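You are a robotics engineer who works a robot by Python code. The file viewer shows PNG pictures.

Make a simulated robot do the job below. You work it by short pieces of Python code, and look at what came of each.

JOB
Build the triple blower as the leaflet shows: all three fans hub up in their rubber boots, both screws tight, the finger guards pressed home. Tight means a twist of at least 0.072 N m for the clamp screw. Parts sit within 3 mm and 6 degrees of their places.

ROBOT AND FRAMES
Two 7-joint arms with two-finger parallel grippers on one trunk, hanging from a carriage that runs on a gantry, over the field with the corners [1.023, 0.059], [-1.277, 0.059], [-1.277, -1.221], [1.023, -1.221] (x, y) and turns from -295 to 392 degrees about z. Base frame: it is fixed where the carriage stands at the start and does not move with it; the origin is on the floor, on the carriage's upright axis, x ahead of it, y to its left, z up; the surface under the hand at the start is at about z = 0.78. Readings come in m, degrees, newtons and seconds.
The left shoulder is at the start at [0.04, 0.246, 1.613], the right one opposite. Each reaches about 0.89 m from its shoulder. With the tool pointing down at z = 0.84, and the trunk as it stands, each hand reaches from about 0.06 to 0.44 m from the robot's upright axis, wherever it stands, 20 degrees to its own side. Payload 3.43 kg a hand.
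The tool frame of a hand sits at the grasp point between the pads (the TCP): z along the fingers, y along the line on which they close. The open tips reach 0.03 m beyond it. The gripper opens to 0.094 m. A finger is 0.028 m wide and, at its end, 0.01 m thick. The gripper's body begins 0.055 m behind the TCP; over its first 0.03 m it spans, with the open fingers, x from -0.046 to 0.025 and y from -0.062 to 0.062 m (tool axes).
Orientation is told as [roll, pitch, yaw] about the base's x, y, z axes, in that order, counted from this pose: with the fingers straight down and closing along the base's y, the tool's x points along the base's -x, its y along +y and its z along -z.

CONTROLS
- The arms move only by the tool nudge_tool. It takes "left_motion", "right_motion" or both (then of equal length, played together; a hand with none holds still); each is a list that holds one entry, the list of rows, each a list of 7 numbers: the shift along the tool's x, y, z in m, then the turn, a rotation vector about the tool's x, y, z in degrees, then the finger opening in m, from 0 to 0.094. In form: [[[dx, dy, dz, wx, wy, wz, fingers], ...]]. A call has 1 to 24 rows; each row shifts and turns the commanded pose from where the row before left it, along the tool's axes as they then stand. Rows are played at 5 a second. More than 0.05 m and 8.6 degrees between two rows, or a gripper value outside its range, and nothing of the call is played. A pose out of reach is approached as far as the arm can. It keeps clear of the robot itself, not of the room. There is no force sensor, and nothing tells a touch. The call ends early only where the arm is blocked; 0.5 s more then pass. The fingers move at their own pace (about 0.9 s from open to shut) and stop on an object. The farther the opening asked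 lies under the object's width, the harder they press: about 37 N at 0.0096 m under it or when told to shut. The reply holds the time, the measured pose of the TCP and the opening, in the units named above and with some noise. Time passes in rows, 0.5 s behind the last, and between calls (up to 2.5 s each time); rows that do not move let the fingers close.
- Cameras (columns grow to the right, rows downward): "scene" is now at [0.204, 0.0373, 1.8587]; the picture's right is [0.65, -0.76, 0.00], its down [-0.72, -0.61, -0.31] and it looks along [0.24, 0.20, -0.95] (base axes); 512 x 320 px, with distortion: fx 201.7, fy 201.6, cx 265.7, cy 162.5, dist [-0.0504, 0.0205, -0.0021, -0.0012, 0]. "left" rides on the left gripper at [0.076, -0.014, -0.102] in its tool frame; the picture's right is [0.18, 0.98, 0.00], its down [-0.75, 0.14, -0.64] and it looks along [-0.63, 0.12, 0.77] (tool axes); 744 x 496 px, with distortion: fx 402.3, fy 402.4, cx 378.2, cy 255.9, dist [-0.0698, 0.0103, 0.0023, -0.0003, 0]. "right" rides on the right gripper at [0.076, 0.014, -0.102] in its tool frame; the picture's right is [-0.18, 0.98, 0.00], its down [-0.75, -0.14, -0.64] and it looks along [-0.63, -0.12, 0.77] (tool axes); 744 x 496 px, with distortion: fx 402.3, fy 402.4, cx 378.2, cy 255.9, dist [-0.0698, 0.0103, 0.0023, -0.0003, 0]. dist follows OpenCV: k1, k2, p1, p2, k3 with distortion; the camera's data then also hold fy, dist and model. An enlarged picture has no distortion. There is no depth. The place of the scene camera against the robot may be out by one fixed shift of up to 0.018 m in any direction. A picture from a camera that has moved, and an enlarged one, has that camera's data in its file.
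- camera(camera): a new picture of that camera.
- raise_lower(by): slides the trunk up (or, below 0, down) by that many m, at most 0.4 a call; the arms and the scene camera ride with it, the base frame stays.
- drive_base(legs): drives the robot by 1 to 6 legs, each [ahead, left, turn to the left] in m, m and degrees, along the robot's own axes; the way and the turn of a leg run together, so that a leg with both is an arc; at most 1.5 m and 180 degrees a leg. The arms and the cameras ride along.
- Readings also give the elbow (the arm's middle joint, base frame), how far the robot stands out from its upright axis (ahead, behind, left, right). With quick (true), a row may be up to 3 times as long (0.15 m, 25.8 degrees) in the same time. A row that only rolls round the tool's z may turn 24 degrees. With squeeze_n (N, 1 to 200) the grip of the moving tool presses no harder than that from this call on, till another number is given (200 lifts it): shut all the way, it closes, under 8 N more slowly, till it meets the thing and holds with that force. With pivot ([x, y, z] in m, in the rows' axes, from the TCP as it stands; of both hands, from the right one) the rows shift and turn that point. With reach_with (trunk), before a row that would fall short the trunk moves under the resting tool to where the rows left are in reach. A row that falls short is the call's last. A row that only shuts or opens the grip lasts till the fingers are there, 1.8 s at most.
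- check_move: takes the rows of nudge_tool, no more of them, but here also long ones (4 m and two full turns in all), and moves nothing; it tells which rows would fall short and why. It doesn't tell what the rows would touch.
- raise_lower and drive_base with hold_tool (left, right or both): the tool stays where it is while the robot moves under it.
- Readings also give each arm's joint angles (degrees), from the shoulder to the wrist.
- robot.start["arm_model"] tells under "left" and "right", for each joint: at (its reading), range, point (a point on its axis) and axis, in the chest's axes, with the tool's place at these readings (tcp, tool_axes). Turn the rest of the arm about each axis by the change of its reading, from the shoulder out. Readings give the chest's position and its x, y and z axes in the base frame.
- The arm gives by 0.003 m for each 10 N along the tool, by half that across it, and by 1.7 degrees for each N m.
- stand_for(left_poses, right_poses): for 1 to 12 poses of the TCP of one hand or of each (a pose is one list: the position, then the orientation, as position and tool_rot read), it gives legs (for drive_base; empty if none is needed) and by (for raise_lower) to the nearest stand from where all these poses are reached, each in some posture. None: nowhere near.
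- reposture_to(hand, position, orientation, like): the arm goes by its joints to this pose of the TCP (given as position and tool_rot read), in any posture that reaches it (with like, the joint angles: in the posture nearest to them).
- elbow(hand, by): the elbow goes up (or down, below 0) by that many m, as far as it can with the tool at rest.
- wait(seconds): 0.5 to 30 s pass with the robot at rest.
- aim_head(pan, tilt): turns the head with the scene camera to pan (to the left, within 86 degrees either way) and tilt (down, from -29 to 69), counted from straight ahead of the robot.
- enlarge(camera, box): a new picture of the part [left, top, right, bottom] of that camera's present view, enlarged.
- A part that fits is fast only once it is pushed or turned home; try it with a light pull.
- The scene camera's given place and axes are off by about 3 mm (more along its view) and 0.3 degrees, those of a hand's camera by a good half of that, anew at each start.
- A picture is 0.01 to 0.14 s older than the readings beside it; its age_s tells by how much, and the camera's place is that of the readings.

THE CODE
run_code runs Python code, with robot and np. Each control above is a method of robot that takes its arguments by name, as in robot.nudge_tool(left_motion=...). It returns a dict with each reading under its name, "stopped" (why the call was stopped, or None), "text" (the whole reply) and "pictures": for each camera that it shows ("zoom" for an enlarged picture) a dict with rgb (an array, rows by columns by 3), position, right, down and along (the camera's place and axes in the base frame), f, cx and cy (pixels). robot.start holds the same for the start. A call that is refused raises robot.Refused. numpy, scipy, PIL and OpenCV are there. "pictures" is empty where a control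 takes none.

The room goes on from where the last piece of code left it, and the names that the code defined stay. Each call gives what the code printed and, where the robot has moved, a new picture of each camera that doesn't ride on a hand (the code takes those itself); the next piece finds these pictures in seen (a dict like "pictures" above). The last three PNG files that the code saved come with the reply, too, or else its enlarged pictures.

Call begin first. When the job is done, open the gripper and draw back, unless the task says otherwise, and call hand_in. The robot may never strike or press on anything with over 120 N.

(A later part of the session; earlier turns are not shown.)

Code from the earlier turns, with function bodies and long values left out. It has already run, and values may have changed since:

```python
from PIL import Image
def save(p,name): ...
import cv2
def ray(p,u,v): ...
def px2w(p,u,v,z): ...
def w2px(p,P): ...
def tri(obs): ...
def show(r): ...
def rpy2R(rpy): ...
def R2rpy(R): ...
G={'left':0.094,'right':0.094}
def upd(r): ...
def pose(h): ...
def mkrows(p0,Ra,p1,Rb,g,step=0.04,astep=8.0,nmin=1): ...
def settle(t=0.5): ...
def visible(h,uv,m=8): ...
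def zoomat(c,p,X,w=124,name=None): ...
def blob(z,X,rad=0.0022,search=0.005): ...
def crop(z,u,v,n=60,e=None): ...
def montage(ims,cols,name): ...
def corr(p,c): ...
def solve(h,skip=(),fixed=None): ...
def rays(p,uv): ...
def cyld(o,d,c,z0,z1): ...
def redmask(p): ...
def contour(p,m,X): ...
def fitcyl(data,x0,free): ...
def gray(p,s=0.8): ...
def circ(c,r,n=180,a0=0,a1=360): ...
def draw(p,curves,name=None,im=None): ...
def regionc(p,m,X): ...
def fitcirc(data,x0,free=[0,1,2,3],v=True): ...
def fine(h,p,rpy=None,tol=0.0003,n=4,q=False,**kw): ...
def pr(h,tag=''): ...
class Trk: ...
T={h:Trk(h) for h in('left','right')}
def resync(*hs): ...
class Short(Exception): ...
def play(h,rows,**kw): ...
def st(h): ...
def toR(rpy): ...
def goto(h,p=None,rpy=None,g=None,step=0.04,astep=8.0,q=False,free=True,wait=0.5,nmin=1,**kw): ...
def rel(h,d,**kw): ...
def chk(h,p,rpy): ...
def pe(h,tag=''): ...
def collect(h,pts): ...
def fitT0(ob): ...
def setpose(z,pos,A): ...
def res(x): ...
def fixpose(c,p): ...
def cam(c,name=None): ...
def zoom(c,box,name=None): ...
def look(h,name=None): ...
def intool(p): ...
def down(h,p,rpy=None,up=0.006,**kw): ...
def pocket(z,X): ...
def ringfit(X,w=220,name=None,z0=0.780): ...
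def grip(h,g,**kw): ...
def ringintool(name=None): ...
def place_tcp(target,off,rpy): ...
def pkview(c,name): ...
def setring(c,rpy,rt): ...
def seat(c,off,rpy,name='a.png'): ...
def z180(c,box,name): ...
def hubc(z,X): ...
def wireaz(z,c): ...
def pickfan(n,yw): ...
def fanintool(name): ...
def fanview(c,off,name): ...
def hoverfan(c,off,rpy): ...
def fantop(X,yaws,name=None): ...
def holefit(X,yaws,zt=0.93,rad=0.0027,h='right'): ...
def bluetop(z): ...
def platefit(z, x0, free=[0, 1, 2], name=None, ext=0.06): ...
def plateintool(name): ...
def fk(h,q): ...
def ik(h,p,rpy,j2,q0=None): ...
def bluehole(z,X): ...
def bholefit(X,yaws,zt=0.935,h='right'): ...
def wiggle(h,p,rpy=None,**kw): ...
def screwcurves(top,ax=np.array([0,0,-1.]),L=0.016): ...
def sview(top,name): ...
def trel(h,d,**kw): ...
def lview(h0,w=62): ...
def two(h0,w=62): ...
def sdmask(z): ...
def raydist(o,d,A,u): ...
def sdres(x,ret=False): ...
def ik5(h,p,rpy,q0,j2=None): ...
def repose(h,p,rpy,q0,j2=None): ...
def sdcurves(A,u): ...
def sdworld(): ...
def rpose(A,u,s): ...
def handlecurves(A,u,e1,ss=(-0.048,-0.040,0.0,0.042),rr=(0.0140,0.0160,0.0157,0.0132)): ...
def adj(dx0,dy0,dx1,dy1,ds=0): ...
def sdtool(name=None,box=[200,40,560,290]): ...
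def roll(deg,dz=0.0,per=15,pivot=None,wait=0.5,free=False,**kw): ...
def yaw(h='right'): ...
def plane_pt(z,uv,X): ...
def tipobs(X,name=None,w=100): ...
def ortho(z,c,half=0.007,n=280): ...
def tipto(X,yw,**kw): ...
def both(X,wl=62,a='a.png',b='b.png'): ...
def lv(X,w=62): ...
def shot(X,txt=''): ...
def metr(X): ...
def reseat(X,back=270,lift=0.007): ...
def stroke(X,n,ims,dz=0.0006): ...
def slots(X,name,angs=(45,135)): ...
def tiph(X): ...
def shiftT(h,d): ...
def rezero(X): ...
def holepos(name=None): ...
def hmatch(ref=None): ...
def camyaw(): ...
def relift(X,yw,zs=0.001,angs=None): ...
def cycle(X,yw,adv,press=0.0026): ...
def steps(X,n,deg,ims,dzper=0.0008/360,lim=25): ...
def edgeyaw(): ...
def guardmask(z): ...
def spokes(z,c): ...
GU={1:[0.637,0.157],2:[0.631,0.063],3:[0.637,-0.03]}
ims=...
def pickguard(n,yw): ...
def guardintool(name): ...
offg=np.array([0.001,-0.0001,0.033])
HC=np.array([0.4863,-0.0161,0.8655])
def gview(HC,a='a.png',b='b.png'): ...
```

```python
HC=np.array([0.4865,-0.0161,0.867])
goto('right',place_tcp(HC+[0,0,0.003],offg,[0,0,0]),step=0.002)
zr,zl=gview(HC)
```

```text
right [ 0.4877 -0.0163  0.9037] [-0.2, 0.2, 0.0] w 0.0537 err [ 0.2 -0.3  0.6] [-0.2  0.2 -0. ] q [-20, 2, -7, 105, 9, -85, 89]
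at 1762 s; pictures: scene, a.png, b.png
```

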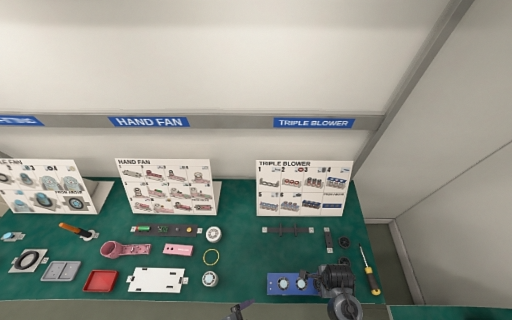

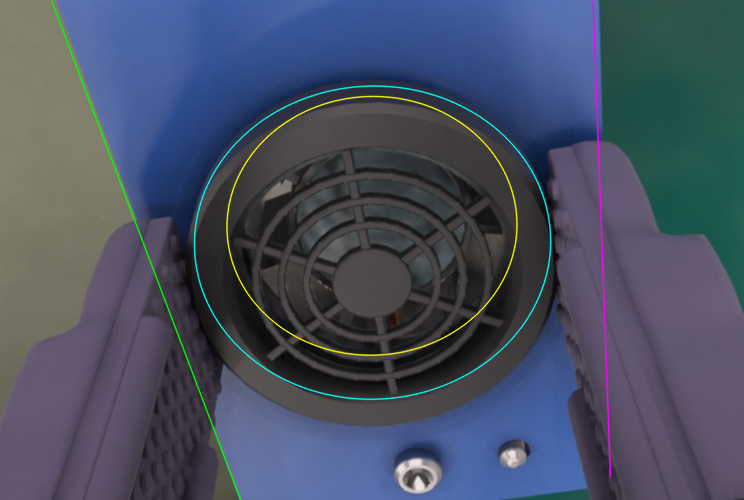

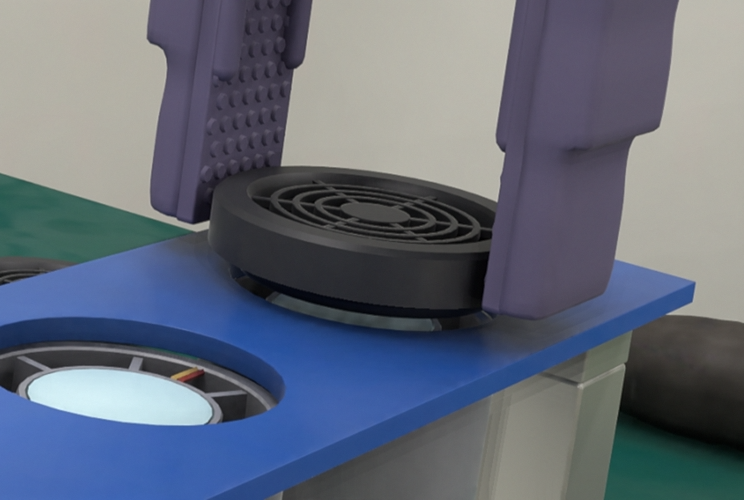

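```python
print(px2w(zr,418,471,0.8707),px2w(zr,514,457,0.8700))
def gshot(HC,txt=''):
    p=look('left');zl=zoomat('left',p,HC+[0,0,0.004],124);im=np.ascontiguousarray(np.asarray(zl['rgb']).astype('uint8')[::-1,::-1][110:390,130:640]);cv2.putText(im,str(txt),(4,270),0,0.6,(255,255,0),1);return im
ims=[]
for d in ([0,0.0004,-0.0035],[0,0,-0.002],[0,0,-0.002],[0,0,-0.002]):
    rel('right',d,step=0.0007,free=False);ims.append(gshot(HC,round(T['right'].get()[0][2],4)))
montage(ims,2,'m.png')
```

```text
[ 0.5346 -0.0161  0.8707] [0.5352 0.0019 0.87  ]
right [ 0.4873 -0.0143  0.9001] [-0.3, 0.2, 0.0] w 0.0537 err [-0.2  1.3  0.5] [-0.3  0.2 -0. ] q [-20, 2, -7, 104, 9, -85, 89]
right [ 0.4876 -0.0155  0.8969] [-0.2, 0.2, 0.1] w 0.0537 err [ 0.1  0.1 -0.7] [-0.2  0.2  0.1] q [-20, 1, -7, 104, 9, -85, 89]
right [ 0.4876 -0.0161  0.8965] [-0.2, 0.1, 0.1] w 0.0537 err [ 0.1 -0.5  0.9] [-0.2  0.1  0.1] q [-20, 2, -7, 104, 9, -84, 89]
right [ 0.4876 -0.0161  0.8965] [-0.2, 0.2, 0.1] w 0.0537 err [ 0.1 -0.5  2.9] [-0.2  0.2  0.1] q [-20, 2, -7, 104, 9, -84, 89]
at 1768 s; pictures: scene, m.png
```

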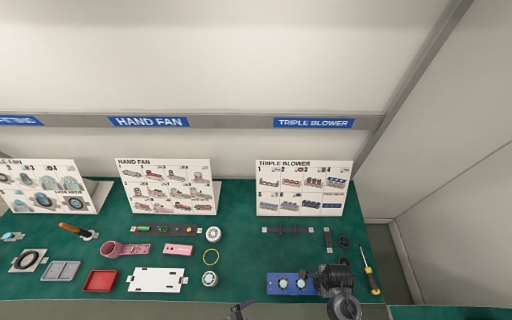

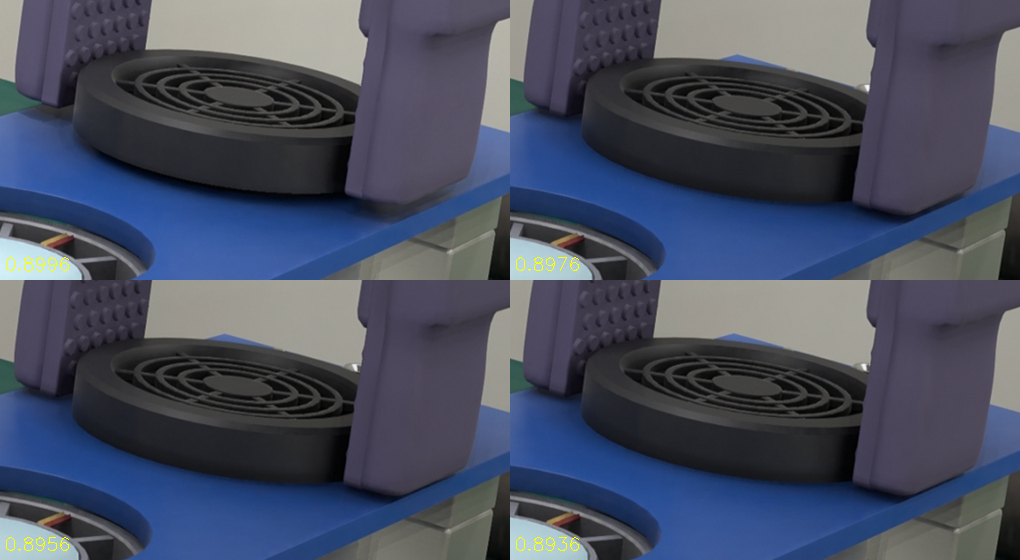

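```python
rel('right',[0,0,0.002],free=False,q=True);grip('right',0.068)
rel('right',[0,0,0.02],step=0.004,free=False)
ims=[gshot(HC,'before')]
resync('right');grip('right',0.040)
goto('right',[0.4866,-0.0158,0.909],[0,0,0],step=0.003)
for zz in (0.905,0.901,0.897):
    goto('right',[0.4866,-0.0158,zz],step=0.001,free=False);ims.append(gshot(HC,zz))
goto('right',[0.4866,-0.0158,0.925],step=0.003,free=False);ims.append(gshot(HC,'after'))
montage([ims[0],ims[1],ims[3],ims[4]],2,'m.png')
```

```text
right [ 0.4866 -0.0132  0.8956] [-0.3, 0.1, 0.2] w 0.0679 err [-0.9  2.4  0. ] [-0.3  0.1  0.2] q [-19, 2, -8, 104, 9, -85, 89]
right [ 0.4866 -0.0149  0.9143] [-0.2, 0.0, 0.1] w 0.068 err [-0.9  0.7 -1.3] [-0.2 -0.   0.1] q [-20, 2, -8, 107, 10, -87, 89]
right [ 0.4865 -0.0149  0.9143] [-0.2, 0.0, 0.1] w 0.0398 err [0. 0. 0.] [0. 0. 0.] q [-20, 2, -8, 107, 10, -87, 89]
right [ 0.4868 -0.0151  0.9102] [-0.2, 0.1, 0.1] w 0.0398 err [0.1 0.4 0.6] [-0.1  0.1  0. ] q [-20, 2, -8, 106, 10, -86, 89]
right [ 0.4866 -0.0173  0.9052] [-0.1, 0.0, 0.0] w 0.0397 err [ 0.  -1.5  0.2] [-0.  -0.  -0.1] q [-20, 2, -8, 106, 10, -86, 89]
right [ 0.4866 -0.0173  0.9052] [-0.1, 0.0, 0.0] w 0.0397 err [ 0.  -1.5  4.2] [-0.  -0.  -0.1] q [-20, 2, -8, 106, 10, -86, 89]
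right [ 0.4866 -0.0172  0.9052] [-0.1, 0.0, 0.1] w 0.0397 err [ 0.  -1.4  8.2] [-0. -0.  0.] q [-20, 2, -8, 106, 10, -86, 89]
right [ 0.4868 -0.0159  0.9257] [-0.2, 0.0, 0.1] w 0.0398 err [ 0.2 -0.1  0.7] [-0.1 -0.   0. ] q [-20, 3, -8, 109, 10, -89, 89]
at 1785 s; pictures: scene, m.png
```

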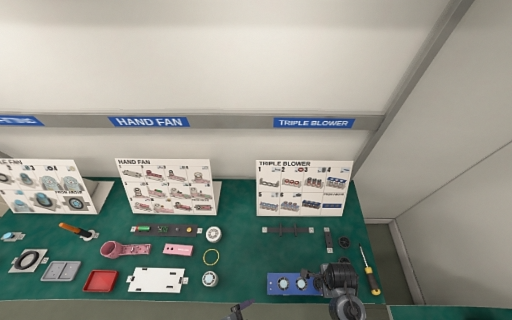

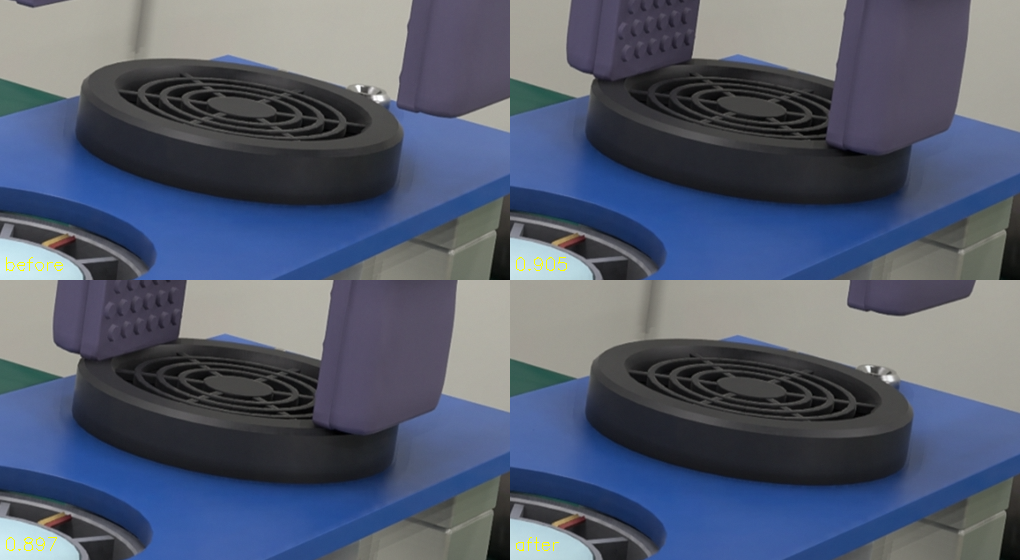

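```python
def pulltest(c,HC,F=1.5):
    grip('right',0.066)
    goto('right',[c[0],c[1],0.8985],step=0.002,free=False)
    play('right',[[0,0,0,0,0,0,0.0]],squeeze_n=F);G['right']=0.0;settle(2.0);st('right')
    ims=[gshot(HC,'grip')]
    for i in range(2):
        rel('right',[0,0,0.002],step=0.0005,free=False);ims.append(gshot(HC,'+%d'%(2*i+2)))
    return ims
ims=pulltest([0.4866,-0.0158],HC);montage(ims,2,'m.png')
```

```text
right [ 0.4868 -0.0161  0.9257] [0.3, 0.2, 0.1] w 0.0657 err [ 0.2 -0.3  0.7] [0.4 0.2 0. ] q [-21, 3, -8, 110, 10, -88, 89]
right [ 0.487  -0.0161  0.898 ] [0.3, 0.2, 0.1] w 0.0657 err [ 0.4 -0.3 -0.5] [0.4 0.2 0. ] q [-20, 2, -8, 105, 10, -84, 88]
right [ 0.4867 -0.0157  0.898 ] [-0.1, 0.1, 0.0] w 0.0546 err [ 0.1  0.1 -0.5] [-0.   0.1 -0.1] q [-20, 2, -8, 104, 10, -85, 88]
right [ 0.4857 -0.016   0.8998] [-0.1, 0.1, 0.1] w 0.0549 err [-0.9 -0.2 -0.7] [-0.   0.1  0. ] q [-20, 2, -8, 105, 10, -85, 88]
right [ 0.4875 -0.0158  0.9014] [-0.1, 0.2, 0.1] w 0.0549 err [ 0.9  0.  -1.1] [-0.   0.2  0. ] q [-20, 2, -8, 105, 10, -85, 88]
at 1800 s; pictures: scene, m.png
```

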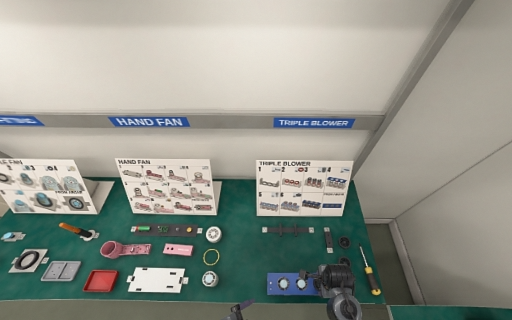

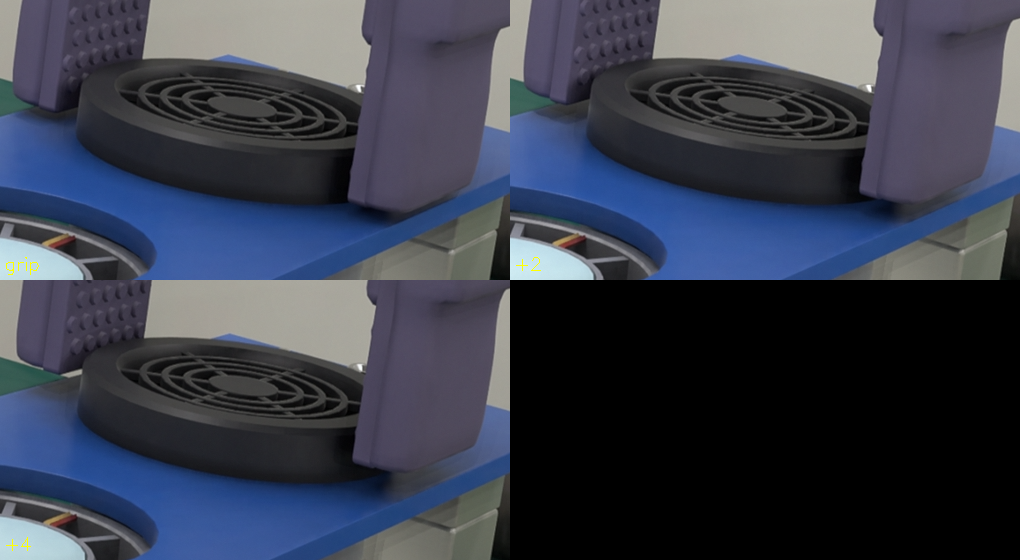

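```python
grip('right',0.07,squeeze_n=35);rel('right',[0,0,0.04],step=0.01,q=True)
def pickguard(n,yw):
    c=GU[n][0]
    goto('right',[c[0],c[1],0.94],[0,0,yw],g=0.072,q=True);goto('right',[c[0],c[1],0.89],q=True)
    wiggle('right',[c[0],c[1],0.835]);p=look('right');z=zoomat('right',p,[c[0],c[1],0.79],240)
    c2=fitcyl([(z,contour(z,guardmask(z),[c[0],c[1],0.79]))],[c[0],c[1],0.0272,0.783,0.792],[0,1,2])
    goto('right',[c2[0],c2[1],0.8162],step=0.002)
    grip('right',0.0,squeeze_n=6);grip('right',0.0,squeeze_n=35)
    rel('right',[0,0,0.015],step=0.005,q=True)
    gt=guardintool('c.png')
    goto('right',[c2[0],c2[1],0.94],step=0.02);return gt
gt=pickguard(2,14)
offg=np.array([gt[0]-0.0007,gt[1],gt[4]+0.0046]);print(offg)
HC=np.array([0.417,-0.0157,0.867])
goto('right',[0.46,-0.016,0.94],[0,0,0],q=True);goto('right',place_tcp(HC+[0,0,0.035],offg,[0,0,0]),q=True);goto('right',place_tcp(HC+[0,0,0.021],offg,[0,0,0]),step=0.003)
zr,zl=gview(HC)
```

```text
right [ 0.4867 -0.015   0.902 ] [-0.1, 0.2, 0.1] w 0.0699 err [ 0.1  0.8 -0.5] [-0.   0.2  0. ] q [-20, 2, -8, 105, 10, -85, 88]
right [0.6205 0.0691 0.8348] [0.0, -0.2, 13.7] w 0.0719 err [-0.7  1.1 -0.2] [-0.  -0.1  0. ] q [-1, 1, 16, 77, -4, -76, 64]
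[0.6217 0.0664 0.0273 0.783  0.792 ] rms 0.076
right [0.6212 0.0681 0.8162] [0.0, -0.2, 13.7] w 0.0719 err [-0.4  1.4 -0. ] [-0.1 -0.1 -0. ] q [-1, 1, 16, 73, -3, -72, 64]
right [0.6211 0.068  0.816 ] [0.0, -0.1, 13.7] w 0.0543 err [-0.5  1.3 -0.2] [-0.1 -0.  -0. ] q [-1, 1, 16, 73, -3, -72, 64]
right [0.6211 0.068  0.8159] [0.0, -0.1, 13.7] w 0.0536 err [-0.5  1.3 -0.3] [-0.1 -0.  -0. ] q [-1, 1, 16, 73, -3, -72, 64]
[-0.0005 -0.0001  0.0272  0.0242  0.0328] rms 0.042
right [0.6221 0.0647 0.9384] [0.0, -0.1, 13.7] w 0.0536 err [ 0.4 -1.6 -1.4] [-0.1 -0.  -0. ] q [-5, -2, 17, 98, -3, -92, 62]
[-0.0012 -0.0001  0.0374]
right [ 0.4161 -0.0163  0.9252] [0.1, 0.0, 0.1] w 0.0536 err [ 0.2 -0.6 -0.1] [0.1 0.1 0.1] q [-16, 7, -24, 107, 15, -89, 100]
at 1828 s; pictures: scene, c.png, a.png, b.png
```

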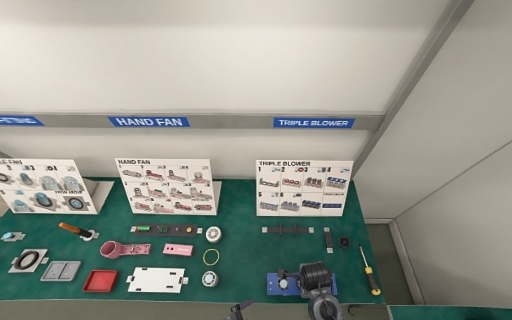

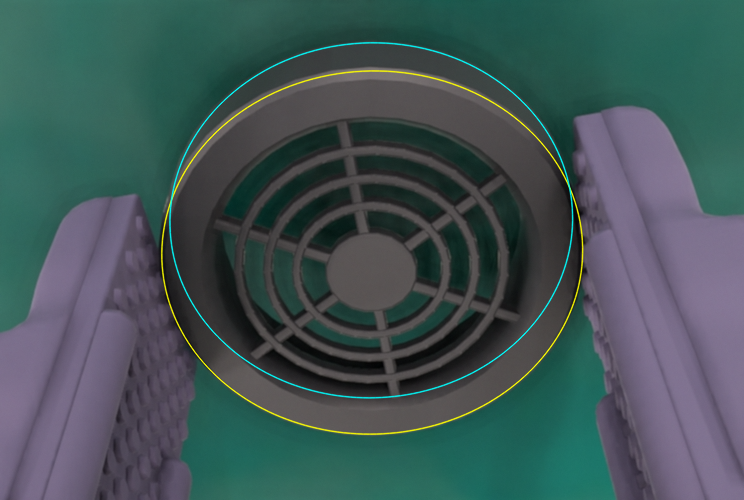

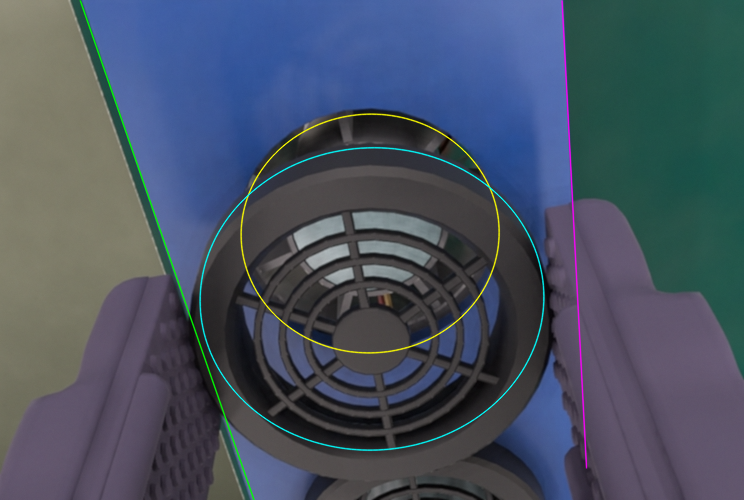

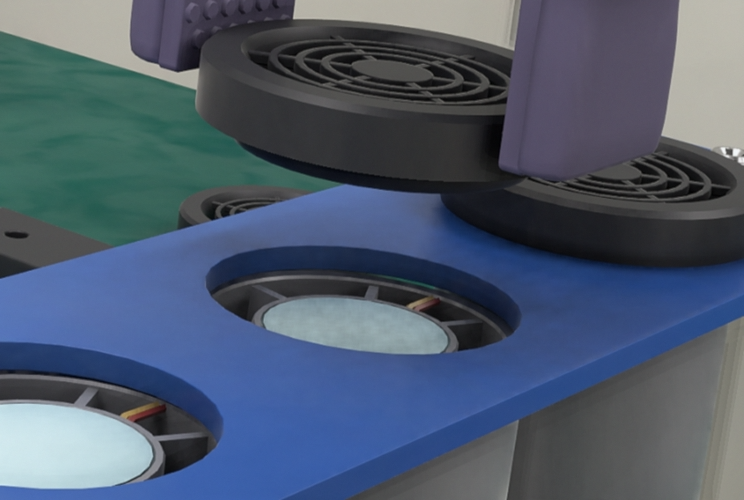

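```python
print(T['right'].get(), HC, offg)
offg=np.array([-0.0006,-0.0001,0.0360])
goto('right',place_tcp(np.array(HC)+[0,0,0.004],offg,[0,0,0]),step=0.002)
settle()
gview(HC)
st('right')
```

```text
(array([ 0.4159, -0.0157,  0.9253]), array([[-1.    ,  0.0003,  0.0015],
       [ 0.0003,  1.    ,  0.0007],
       [-0.0015,  0.0007, -1.    ]])) [ 0.417  -0.0157  0.867 ] [-0.0012 -0.0001  0.0374]
right [ 0.416  -0.0152  0.906 ] [0.1, 0.0, 0.1] w 0.0536 err [-0.4  0.4 -0.9] [0.1 0.1 0.1] q [-16, 6, -22, 104, 14, -86, 99]
right [ 0.416  -0.0152  0.906 ] [0.1, 0.0, 0.1] w 0.0536 err [-0.4  0.4 -0.9] [0.1 0.1 0.1] q [-16, 6, -22, 104, 14, -86, 99]
at 1831 s; pictures: scene, a.png, b.png
```

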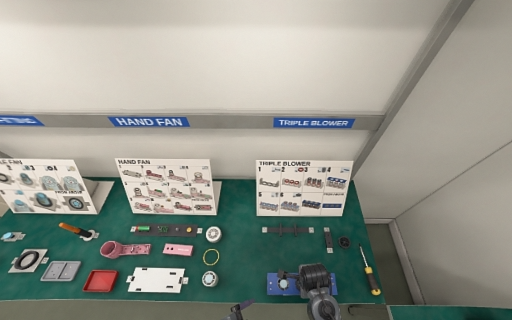

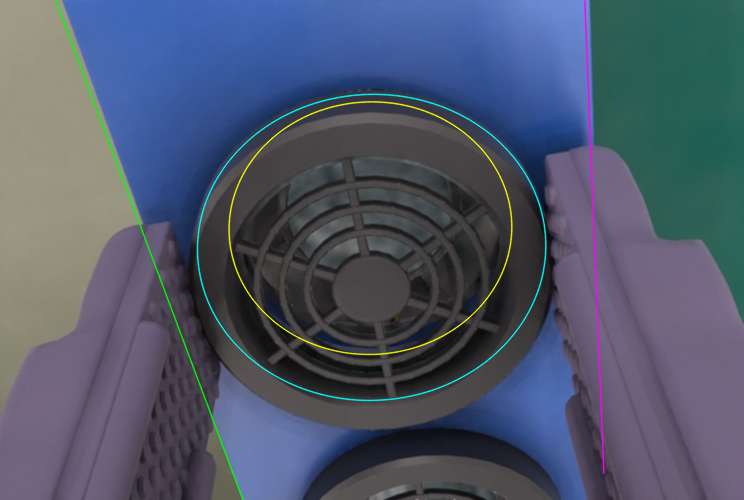

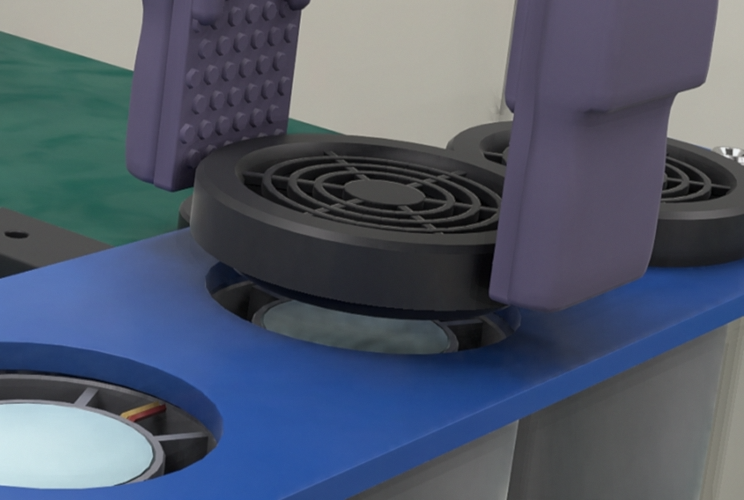

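```python
import inspect
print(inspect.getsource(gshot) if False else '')
ims=[]
p0=T['right'].get()[0].copy()
print(p0)
ims.append(gshot(HC,'%.4f'%p0[2]))
for z in [0.9045,0.9030,0.9015]:
    goto('right',[0.4160,-0.0156,z],[0,0,0],step=0.0007,free=False)
    settle()
    st('right')
    ims.append(gshot(HC,'%.4f'%z))
montage(ims,2,'a.png')
```

```text
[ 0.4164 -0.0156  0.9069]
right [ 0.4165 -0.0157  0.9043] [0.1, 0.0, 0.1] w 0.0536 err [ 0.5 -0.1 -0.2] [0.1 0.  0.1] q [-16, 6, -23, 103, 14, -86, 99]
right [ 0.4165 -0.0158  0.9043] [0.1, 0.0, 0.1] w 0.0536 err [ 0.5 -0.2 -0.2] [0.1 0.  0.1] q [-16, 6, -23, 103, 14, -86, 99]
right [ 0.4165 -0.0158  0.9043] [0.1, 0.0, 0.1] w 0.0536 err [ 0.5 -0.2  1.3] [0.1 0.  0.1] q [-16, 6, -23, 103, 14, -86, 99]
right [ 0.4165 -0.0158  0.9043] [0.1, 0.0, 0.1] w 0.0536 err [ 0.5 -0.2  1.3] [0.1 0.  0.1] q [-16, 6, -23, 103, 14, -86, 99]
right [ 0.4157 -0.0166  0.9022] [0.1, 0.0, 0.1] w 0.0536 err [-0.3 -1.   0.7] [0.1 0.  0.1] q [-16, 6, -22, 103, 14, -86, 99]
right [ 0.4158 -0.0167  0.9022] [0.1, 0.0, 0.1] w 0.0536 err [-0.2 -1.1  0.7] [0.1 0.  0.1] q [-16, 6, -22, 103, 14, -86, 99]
at 1837 s; pictures: scene, a.png
```

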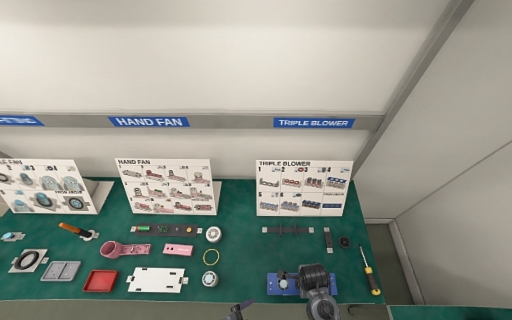

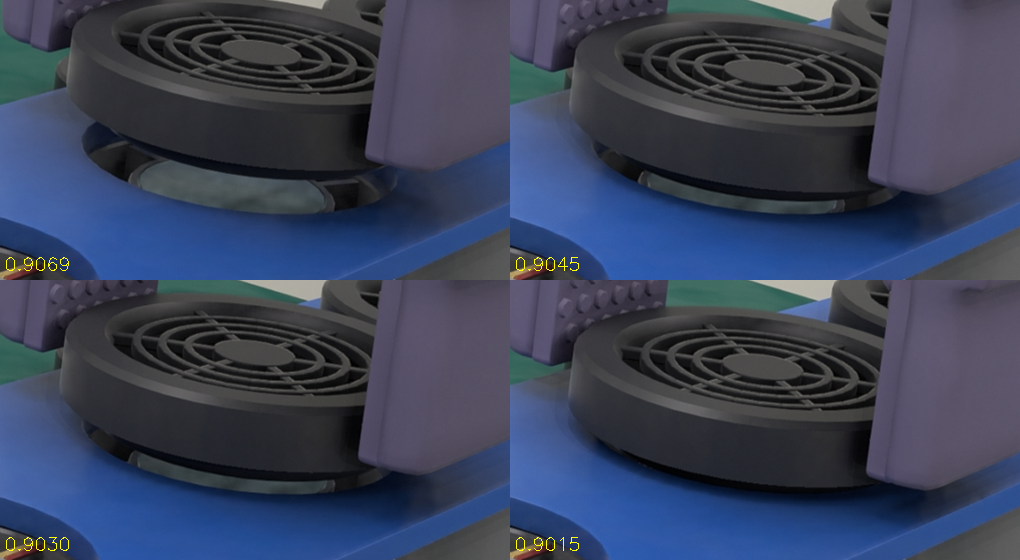

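```python
ims=[]
for z in [0.9003,0.8990,0.8978,0.8966]:
    goto('right',[0.4160,-0.0156,z],[0,0,0],step=0.0007,free=False)
    settle()
    st('right')
    ims.append(gshot(HC,'%.4f'%z))
montage(ims,2,'a.png')
```

```text
right [ 0.416  -0.0155  0.9001] [0.1, 0.0, 0.1] w 0.0536 err [ 0.   0.1 -0.2] [0.1 0.  0.1] q [-16, 6, -22, 102, 14, -85, 99]
right [ 0.416  -0.0155  0.9001] [0.1, 0.0, 0.1] w 0.0536 err [ 0.   0.1 -0.2] [0.1 0.  0.1] q [-16, 6, -22, 102, 14, -85, 99]
right [ 0.4156 -0.0155  0.8992] [-0.1, -0.1, 0.1] w 0.0536 err [-0.4  0.1  0.2] [-0.1 -0.1  0.1] q [-16, 6, -22, 102, 14, -85, 99]
right [ 0.4156 -0.0155  0.8992] [-0.1, 0.0, 0.1] w 0.0536 err [-0.4  0.1  0.2] [-0.1 -0.   0.1] q [-16, 6, -22, 102, 14, -85, 99]
right [ 0.4156 -0.0155  0.8992] [-0.1, 0.0, 0.1] w 0.0536 err [-0.4  0.1  1.4] [-0.1 -0.   0.1] q [-16, 6, -22, 102, 14, -85, 99]
right [ 0.4156 -0.0155  0.8992] [-0.1, 0.0, 0.1] w 0.0536 err [-0.4  0.1  1.4] [-0.1 -0.   0.1] q [-16, 6, -22, 102, 14, -85, 99]
right [ 0.4157 -0.0155  0.8992] [-0.1, 0.0, 0.1] w 0.0536 err [-0.3  0.1  2.6] [-0.1 -0.   0.1] q [-16, 5, -22, 102, 14, -85, 99]
right [ 0.4157 -0.0155  0.8992] [-0.1, 0.0, 0.1] w 0.0536 err [-0.3  0.1  2.6] [-0.1 -0.   0.1] q [-16, 5, -22, 102, 14, -85, 99]
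at 1843 s; pictures: scene, a.png
```

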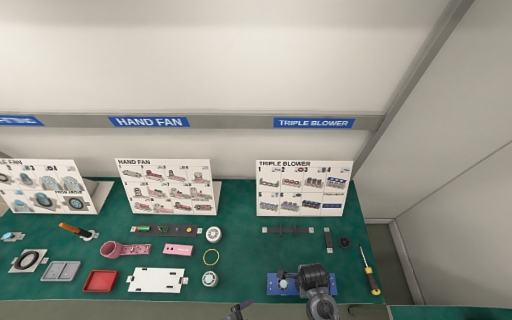

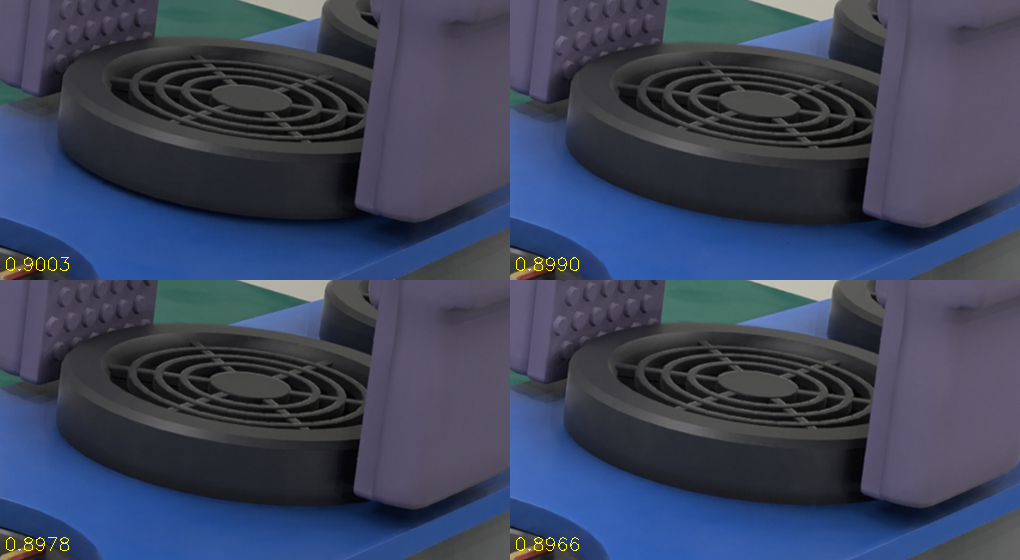

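```python
goto('right',[0.4160,-0.0156,0.8990],[0,0,0],step=0.001,free=False)
grip('right',0.068)
rel('right',[0,0,0.022])
settle(); resync('right')
ims=[gshot(HC,'released')]
grip('right',0.040)
goto('right',[0.4162,-0.0157,0.909],[0,0,0],step=0.003)
settle(); st('right'); ims.append(gshot(HC,'0.909'))
for z in [0.905,0.901,0.897]:
    goto('right',[0.4162,-0.0157,z],[0,0,0],step=0.001,free=False)
    settle(); st('right'); ims.append(gshot(HC,'%.3f'%z))
goto('right',[0.4162,-0.0157,0.925],[0,0,0],step=0.003,free=False)
settle(); st('right'); ims.append(gshot(HC,'after'))
montage(ims,2,'a.png')
```

```text
right [ 0.4157 -0.0155  0.8992] [-0.1, 0.0, 0.1] w 0.0536 err [-0.3  0.1  0.2] [-0.1 -0.   0.1] q [-16, 5, -22, 102, 14, -85, 99]
right [ 0.4157 -0.0155  0.8992] [-0.1, 0.0, 0.1] w 0.0679 err [-0.3  0.1  0.2] [-0.1 -0.   0.1] q [-16, 5, -22, 102, 14, -85, 99]
right [ 0.4161 -0.0175  0.921 ] [-0.1, 0.0, 0.1] w 0.0679 err [ 0.1 -1.7  0. ] [-0.1  0.   0.1] q [-16, 7, -23, 106, 15, -89, 99]
right [ 0.4161 -0.0175  0.921 ] [-0.1, 0.0, 0.1] w 0.0399 err [0. 0. 0.] [0. 0. 0.] q [-16, 7, -23, 106, 15, -89, 99]
right [ 0.417  -0.0146  0.9092] [-0.1, 0.0, 0.1] w 0.0399 err [0.4 0.6 0.1] [-0.1  0.   0.1] q [-16, 6, -23, 104, 15, -87, 99]
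right [ 0.4171 -0.0146  0.9092] [-0.1, 0.0, 0.1] w 0.0399 err [0.5 0.6 0.1] [-0.1  0.   0.1] q [-16, 6, -23, 104, 15, -87, 99]
right [ 0.4167 -0.014   0.9058] [-0.1, 0.0, 0.1] w 0.0399 err [0.5 1.7 0.8] [-0.1 -0.   0.1] q [-16, 6, -23, 103, 15, -86, 99]
right [ 0.4167 -0.014   0.9058] [-0.1, 0.0, 0.1] w 0.0399 err [0.5 1.7 0.8] [-0.1 -0.   0.1] q [-16, 6, -23, 103, 15, -86, 99]
right [ 0.4167 -0.014   0.9058] [-0.1, 0.0, 0.1] w 0.0399 err [0.5 1.7 4.8] [-0.1 -0.   0.1] q [-16, 6, -23, 103, 15, -86, 99]
right [ 0.4167 -0.014   0.9058] [-0.1, 0.0, 0.1] w 0.0399 err [0.5 1.7 4.8] [-0.1 -0.   0.1] q [-16, 6, -23, 103, 15, -86, 99]
right [ 0.4167 -0.014   0.9057] [0.0, 0.0, 0.1] w 0.0399 err [0.5 1.7 8.7] [0.  0.  0.1] q [-16, 6, -23, 103, 15, -86, 99]
right [ 0.4167 -0.014   0.9057] [0.0, 0.0, 0.1] w 0.0399 err [0.5 1.7 8.7] [0.  0.  0.1] q [-16, 6, -23, 103, 15, -86, 99]
right [ 0.4163 -0.0149  0.9247] [0.4, 0.0, 0.1] w 0.0399 err [ 0.1  0.8 -0.3] [0.4 0.  0.1] q [-16, 7, -24, 107, 16, -89, 99]
right [ 0.4162 -0.0149  0.9247] [0.4, 0.0, 0.1] w 0.0399 err [ 0.   0.8 -0.3] [0.4 0.  0.1] q [-16, 7, -24, 107, 16, -89, 99]
at 1863 s; pictures: scene, a.png
```

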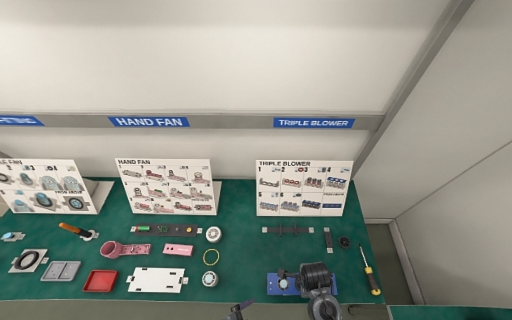

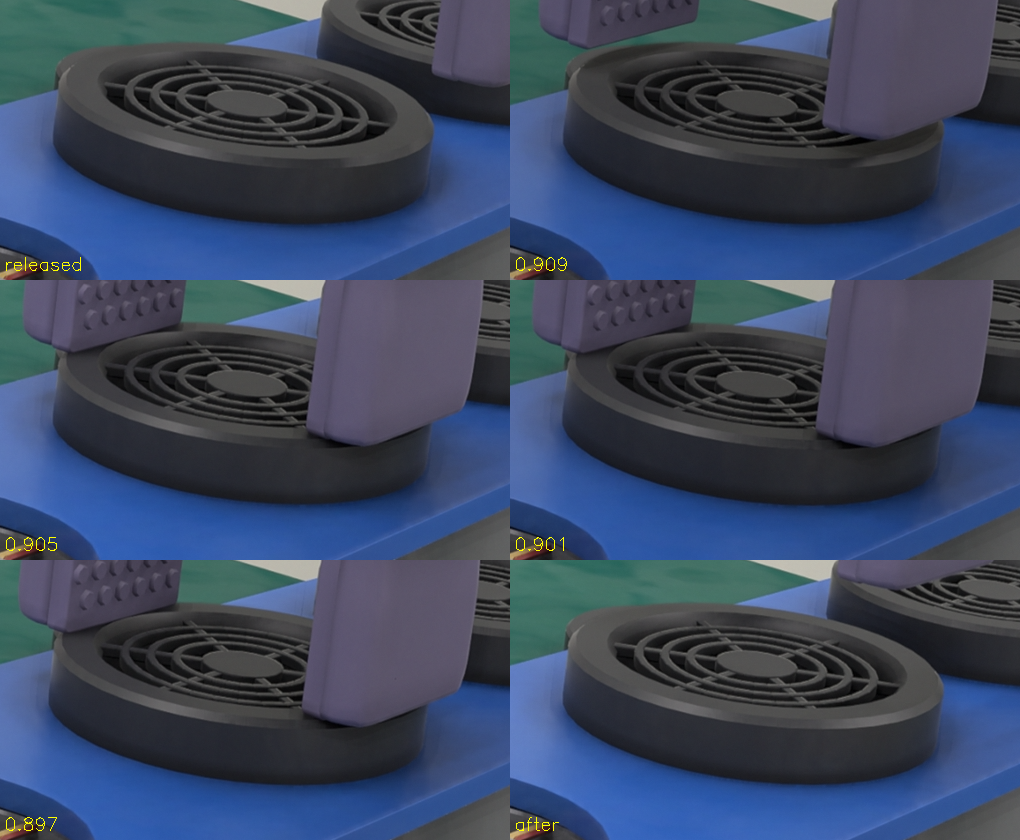

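```python
ims=pulltest([0.4162,-0.0157],HC)
montage(ims,2,'a.png')
grip('right',0.07,squeeze_n=35)
rel('right',[0,0,0.035])
settle(); st('right')
```

```text
right [ 0.4162 -0.0149  0.9247] [0.4, 0.0, 0.1] w 0.0658 err [ 0.   0.8 -0.3] [0.4 0.  0.1] q [-16, 7, -24, 107, 16, -89, 99]
right [ 0.415  -0.0146  0.8988] [0.3, 0.0, 0.1] w 0.0658 err [-1.2  1.1  0.3] [0.3 0.  0.1] q [-16, 5, -23, 102, 16, -85, 98]
right [ 0.4165 -0.0163  0.8975] [0.3, 0.1, 0.0] w 0.0545 err [ 0.3 -0.6 -1. ] [ 0.3  0.1 -0. ] q [-16, 5, -23, 102, 16, -85, 98]
right [ 0.4157 -0.0137  0.8987] [0.3, 0.2, 0.0] w 0.0546 err [-0.5  2.  -1.8] [ 0.3  0.2 -0. ] q [-16, 5, -22, 102, 16, -85, 98]
right [ 0.4171 -0.0157  0.9006] [0.3, 0.1, 0.0] w 0.0546 err [ 0.9  0.  -1.9] [ 0.3  0.1 -0. ] q [-16, 6, -23, 103, 16, -85, 98]
right [ 0.4174 -0.015   0.9026] [0.3, 0.1, 0.0] w 0.0696 err [1.2 0.7 0.1] [ 0.3  0.1 -0. ] q [-16, 6, -23, 103, 16, -86, 98]
right [ 0.4155 -0.017   0.9387] [0.3, 0.1, 0.0] w 0.0696 err [-0.5 -0.8  0.8] [ 0.2  0.1 -0. ] q [-17, 7, -22, 110, 8, -91, 106]
right [ 0.4154 -0.017   0.9387] [0.3, 0.1, 0.0] w 0.0696 err [-0.6 -0.8  0.8] [ 0.2  0.1 -0. ] q [-17, 7, -22, 110, 8, -91, 106]
at 1879 s; pictures: scene, a.png
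```

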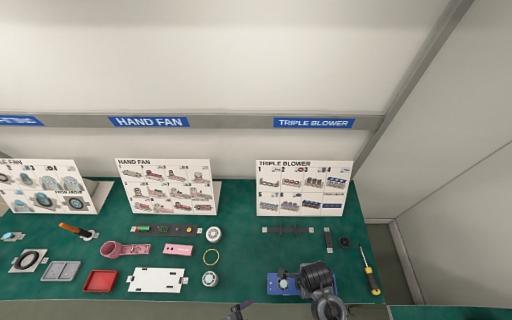

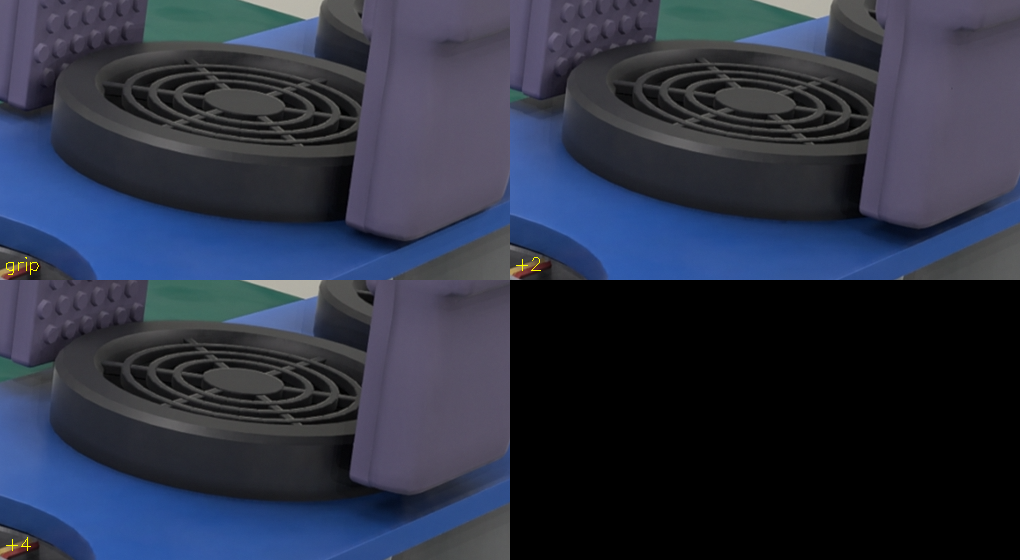

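```python
st('left')
print(chk('left',[0.15,-0.125,0.955],[0,-35,28]))
goto('left',[0.15,-0.125,0.955],[0,-35,28])
settle(); st('left')
print(GU)
gt=pickguard(1,41)
print(gt)
```

```text
left [ 0.2404 -0.1299  0.9512] [-0.5, -40.2, 26.2] w 0.0939 err [ 0.4 -0.   0.3] [-0.1 -0.2 -0.1] q [-43, -2, -7, 117, -42, -45, -24]
every row is in reach
None
left [ 0.1491 -0.1266  0.955 ] [0.3, -35.2, 27.6] w 0.0939 err [-0.6 -1.2  0. ] [ 0.3 -0.1 -0.2] q [-43, 5, 4, 121, -54, -44, -11]
left [ 0.1492 -0.1266  0.955 ] [0.3, -35.2, 27.6] w 0.0939 err [-0.5 -1.2  0. ] [ 0.3 -0.1 -0.2] q [-43, 5, 4, 121, -54, -44, -11]
{1: (array([0.6385, 0.1562, 0.0272, 0.783 , 0.7919]), [41, 41]), 2: (array([0.6214, 0.0678, 0.0271, 0.783 , 0.7927]), [15, 13]), 3: (array([ 0.6408, -0.0326,  0.0273,  0.783 ,  0.7921]), [56, 58])}
right [0.6396 0.1569 0.8348] [0.0, 0.0, 40.9] w 0.0721 err [ 1.   0.6 -0.2] [-0.1  0.1 -0.1] q [15, 8, 12, 56, -13, -71, 48]
[0.6391 0.1552 0.0274 0.783  0.792 ] rms 0.078
right [0.6403 0.1554 0.8145] [0.0, 0.0, 40.9] w 0.0721 err [ 1.   0.2 -1.5] [-0.   0.1 -0.1] q [17, 8, 11, 50, -12, -67, 47]
right [0.6402 0.1554 0.8145] [0.0, 0.0, 40.9] w 0.0545 err [ 0.9  0.2 -1.5] [-0.   0.1 -0.1] q [17, 8, 11, 50, -12, -67, 47]
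right [0.6402 0.1554 0.8145] [0.0, 0.0, 40.9] w 0.0539 err [ 0.9  0.2 -1.5] [-0.   0.1 -0.1] q [17, 8, 11, 50, -12, -67, 47]
[0.0016 0.0002 0.0272 0.0215 0.0285] rms 0.088
right [0.6384 0.1565 0.9394] [0.0, 0.0, 40.9] w 0.0539 err [-0.6  1.1 -0.5] [-0.   0.  -0.1] q [11, 3, 18, 79, -16, -91, 47]
[0.0016 0.0002 0.0272 0.0215 0.0285]
at 1902 s; pictures: scene, c.png
```

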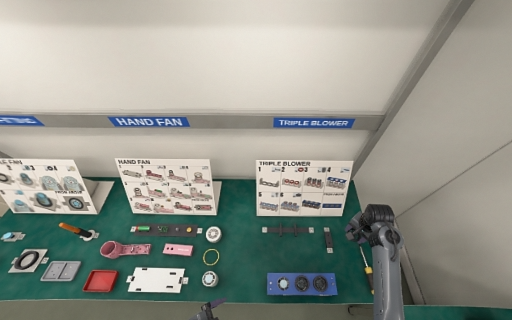

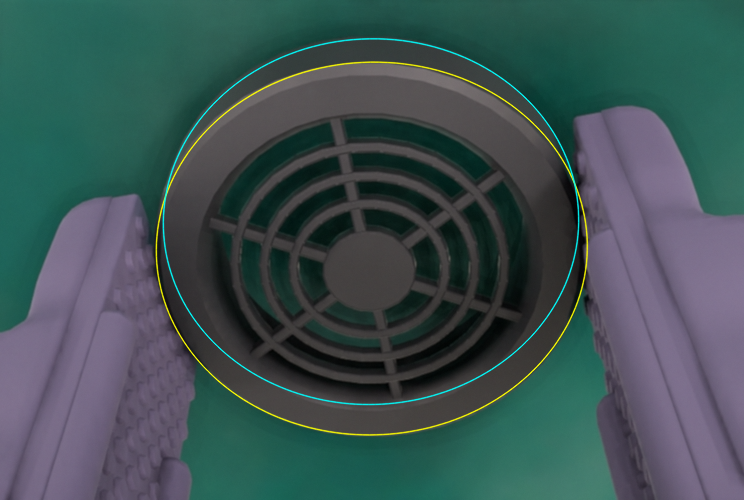

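```python
HC=np.array([0.3470,-0.0156,0.867])
offg=np.array([0.0016,0.0002,0.0345])
print(chk('right',[0.349,-0.0157,0.94],[0,0,0]))
goto('right',[0.50,0.02,0.945],[0,0,15])
goto('right',[0.349,-0.0157,0.94],[0,0,0])
goto('right',place_tcp(HC+[0,0,0.022],offg,[0,0,0]),step=0.004)
settle(); st('right')
gview(HC)
```

```text
every row is in reach
None
right [0.5018 0.0199 0.9447] [0.1, -0.2, 15.1] w 0.0539 err [ 1.6 -0.  -0.3] [ 0.1 -0.2  0.1] q [-15, 1, -4, 108, 2, -93, 77]
right [ 0.3492 -0.0162  0.9384] [0.2, 0.3, -0.2] w 0.0539 err [ 0.2 -0.4 -1.3] [ 0.2  0.3 -0.2] q [-10, 8, -36, 105, 17, -92, 111]
right [ 0.3483 -0.0141  0.9238] [0.2, 0.3, -0.2] w 0.0539 err [-0.2  1.4  0.2] [ 0.2  0.3 -0.2] q [-10, 7, -35, 102, 17, -90, 110]
right [ 0.3484 -0.0141  0.9238] [0.2, 0.3, -0.2] w 0.0539 err [-0.1  1.4  0.2] [ 0.2  0.3 -0.2] q [-10, 7, -35, 102, 17, -90, 110]
at 1908 s; pictures: scene, a.png, b.png
```

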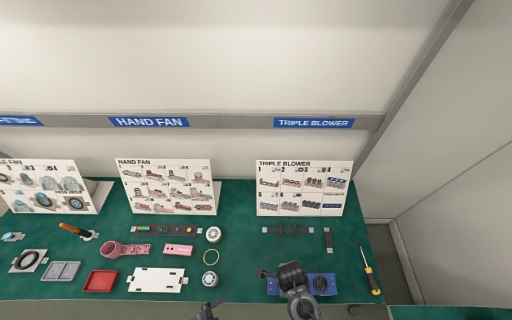

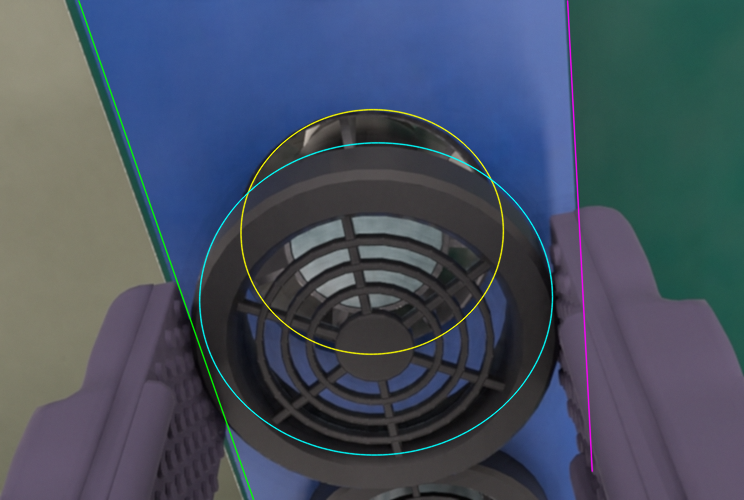

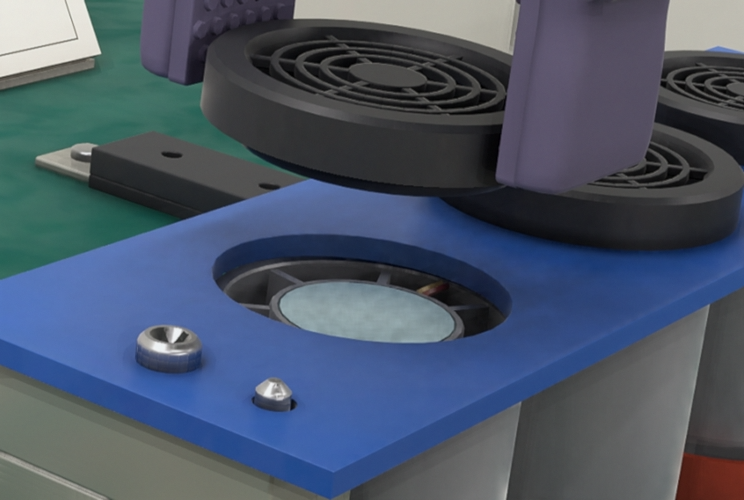

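```python
goto('right',place_tcp(HC+[0,-0.0004,0.005],offg,[0,0,0]),step=0.002)
settle(); st('right')
gview(HC)
```

```text
right [ 0.3486 -0.0149  0.9068] [0.2, 0.3, -0.2] w 0.0539 err [0.  1.1 0.2] [ 0.1  0.3 -0.1] q [-10, 6, -34, 99, 16, -87, 109]
right [ 0.3486 -0.0149  0.9068] [0.2, 0.3, -0.2] w 0.0539 err [0.  1.1 0.2] [ 0.1  0.3 -0.1] q [-10, 6, -34, 99, 16, -87, 109]
at 1911 s; pictures: scene, a.png, b.png
```

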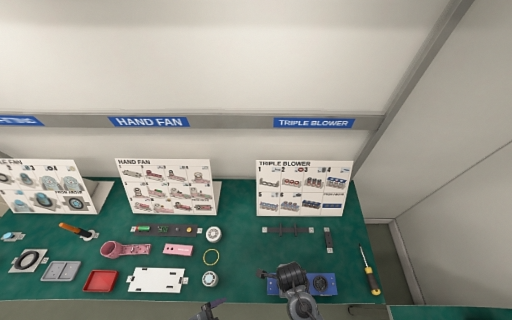

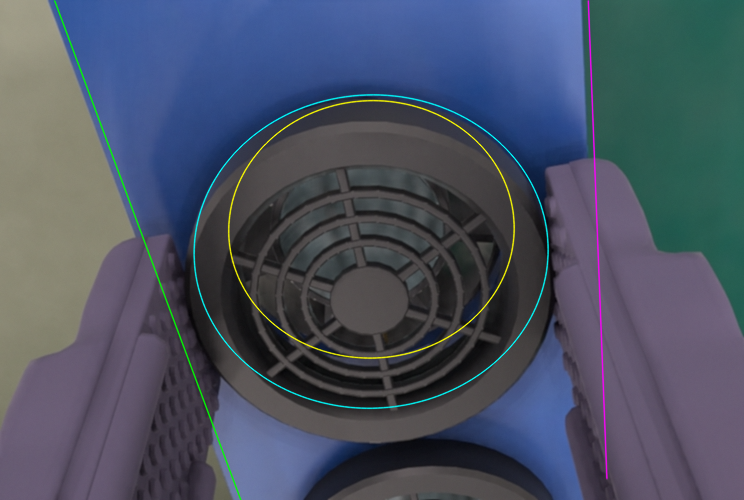

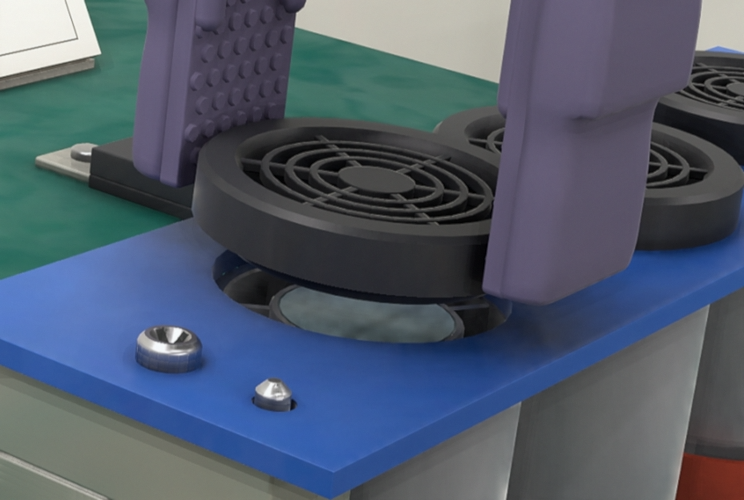

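```python
goto('right',[0.3486,-0.0172,0.9040],[0,0,0],step=0.001)
settle(); st('right')
gview(HC)
```

```text
right [ 0.3485 -0.0151  0.9031] [0.2, 0.3, -0.2] w 0.0539 err [-0.   1.9 -0.8] [ 0.2  0.3 -0.2] q [-10, 6, -34, 99, 16, -86, 109]
right [ 0.3485 -0.0151  0.9031] [0.2, 0.3, -0.2] w 0.0539 err [-0.   1.9 -0.8] [ 0.2  0.3 -0.2] q [-10, 6, -34, 99, 16, -86, 109]
at 1913 s; pictures: scene, a.png, b.png
```

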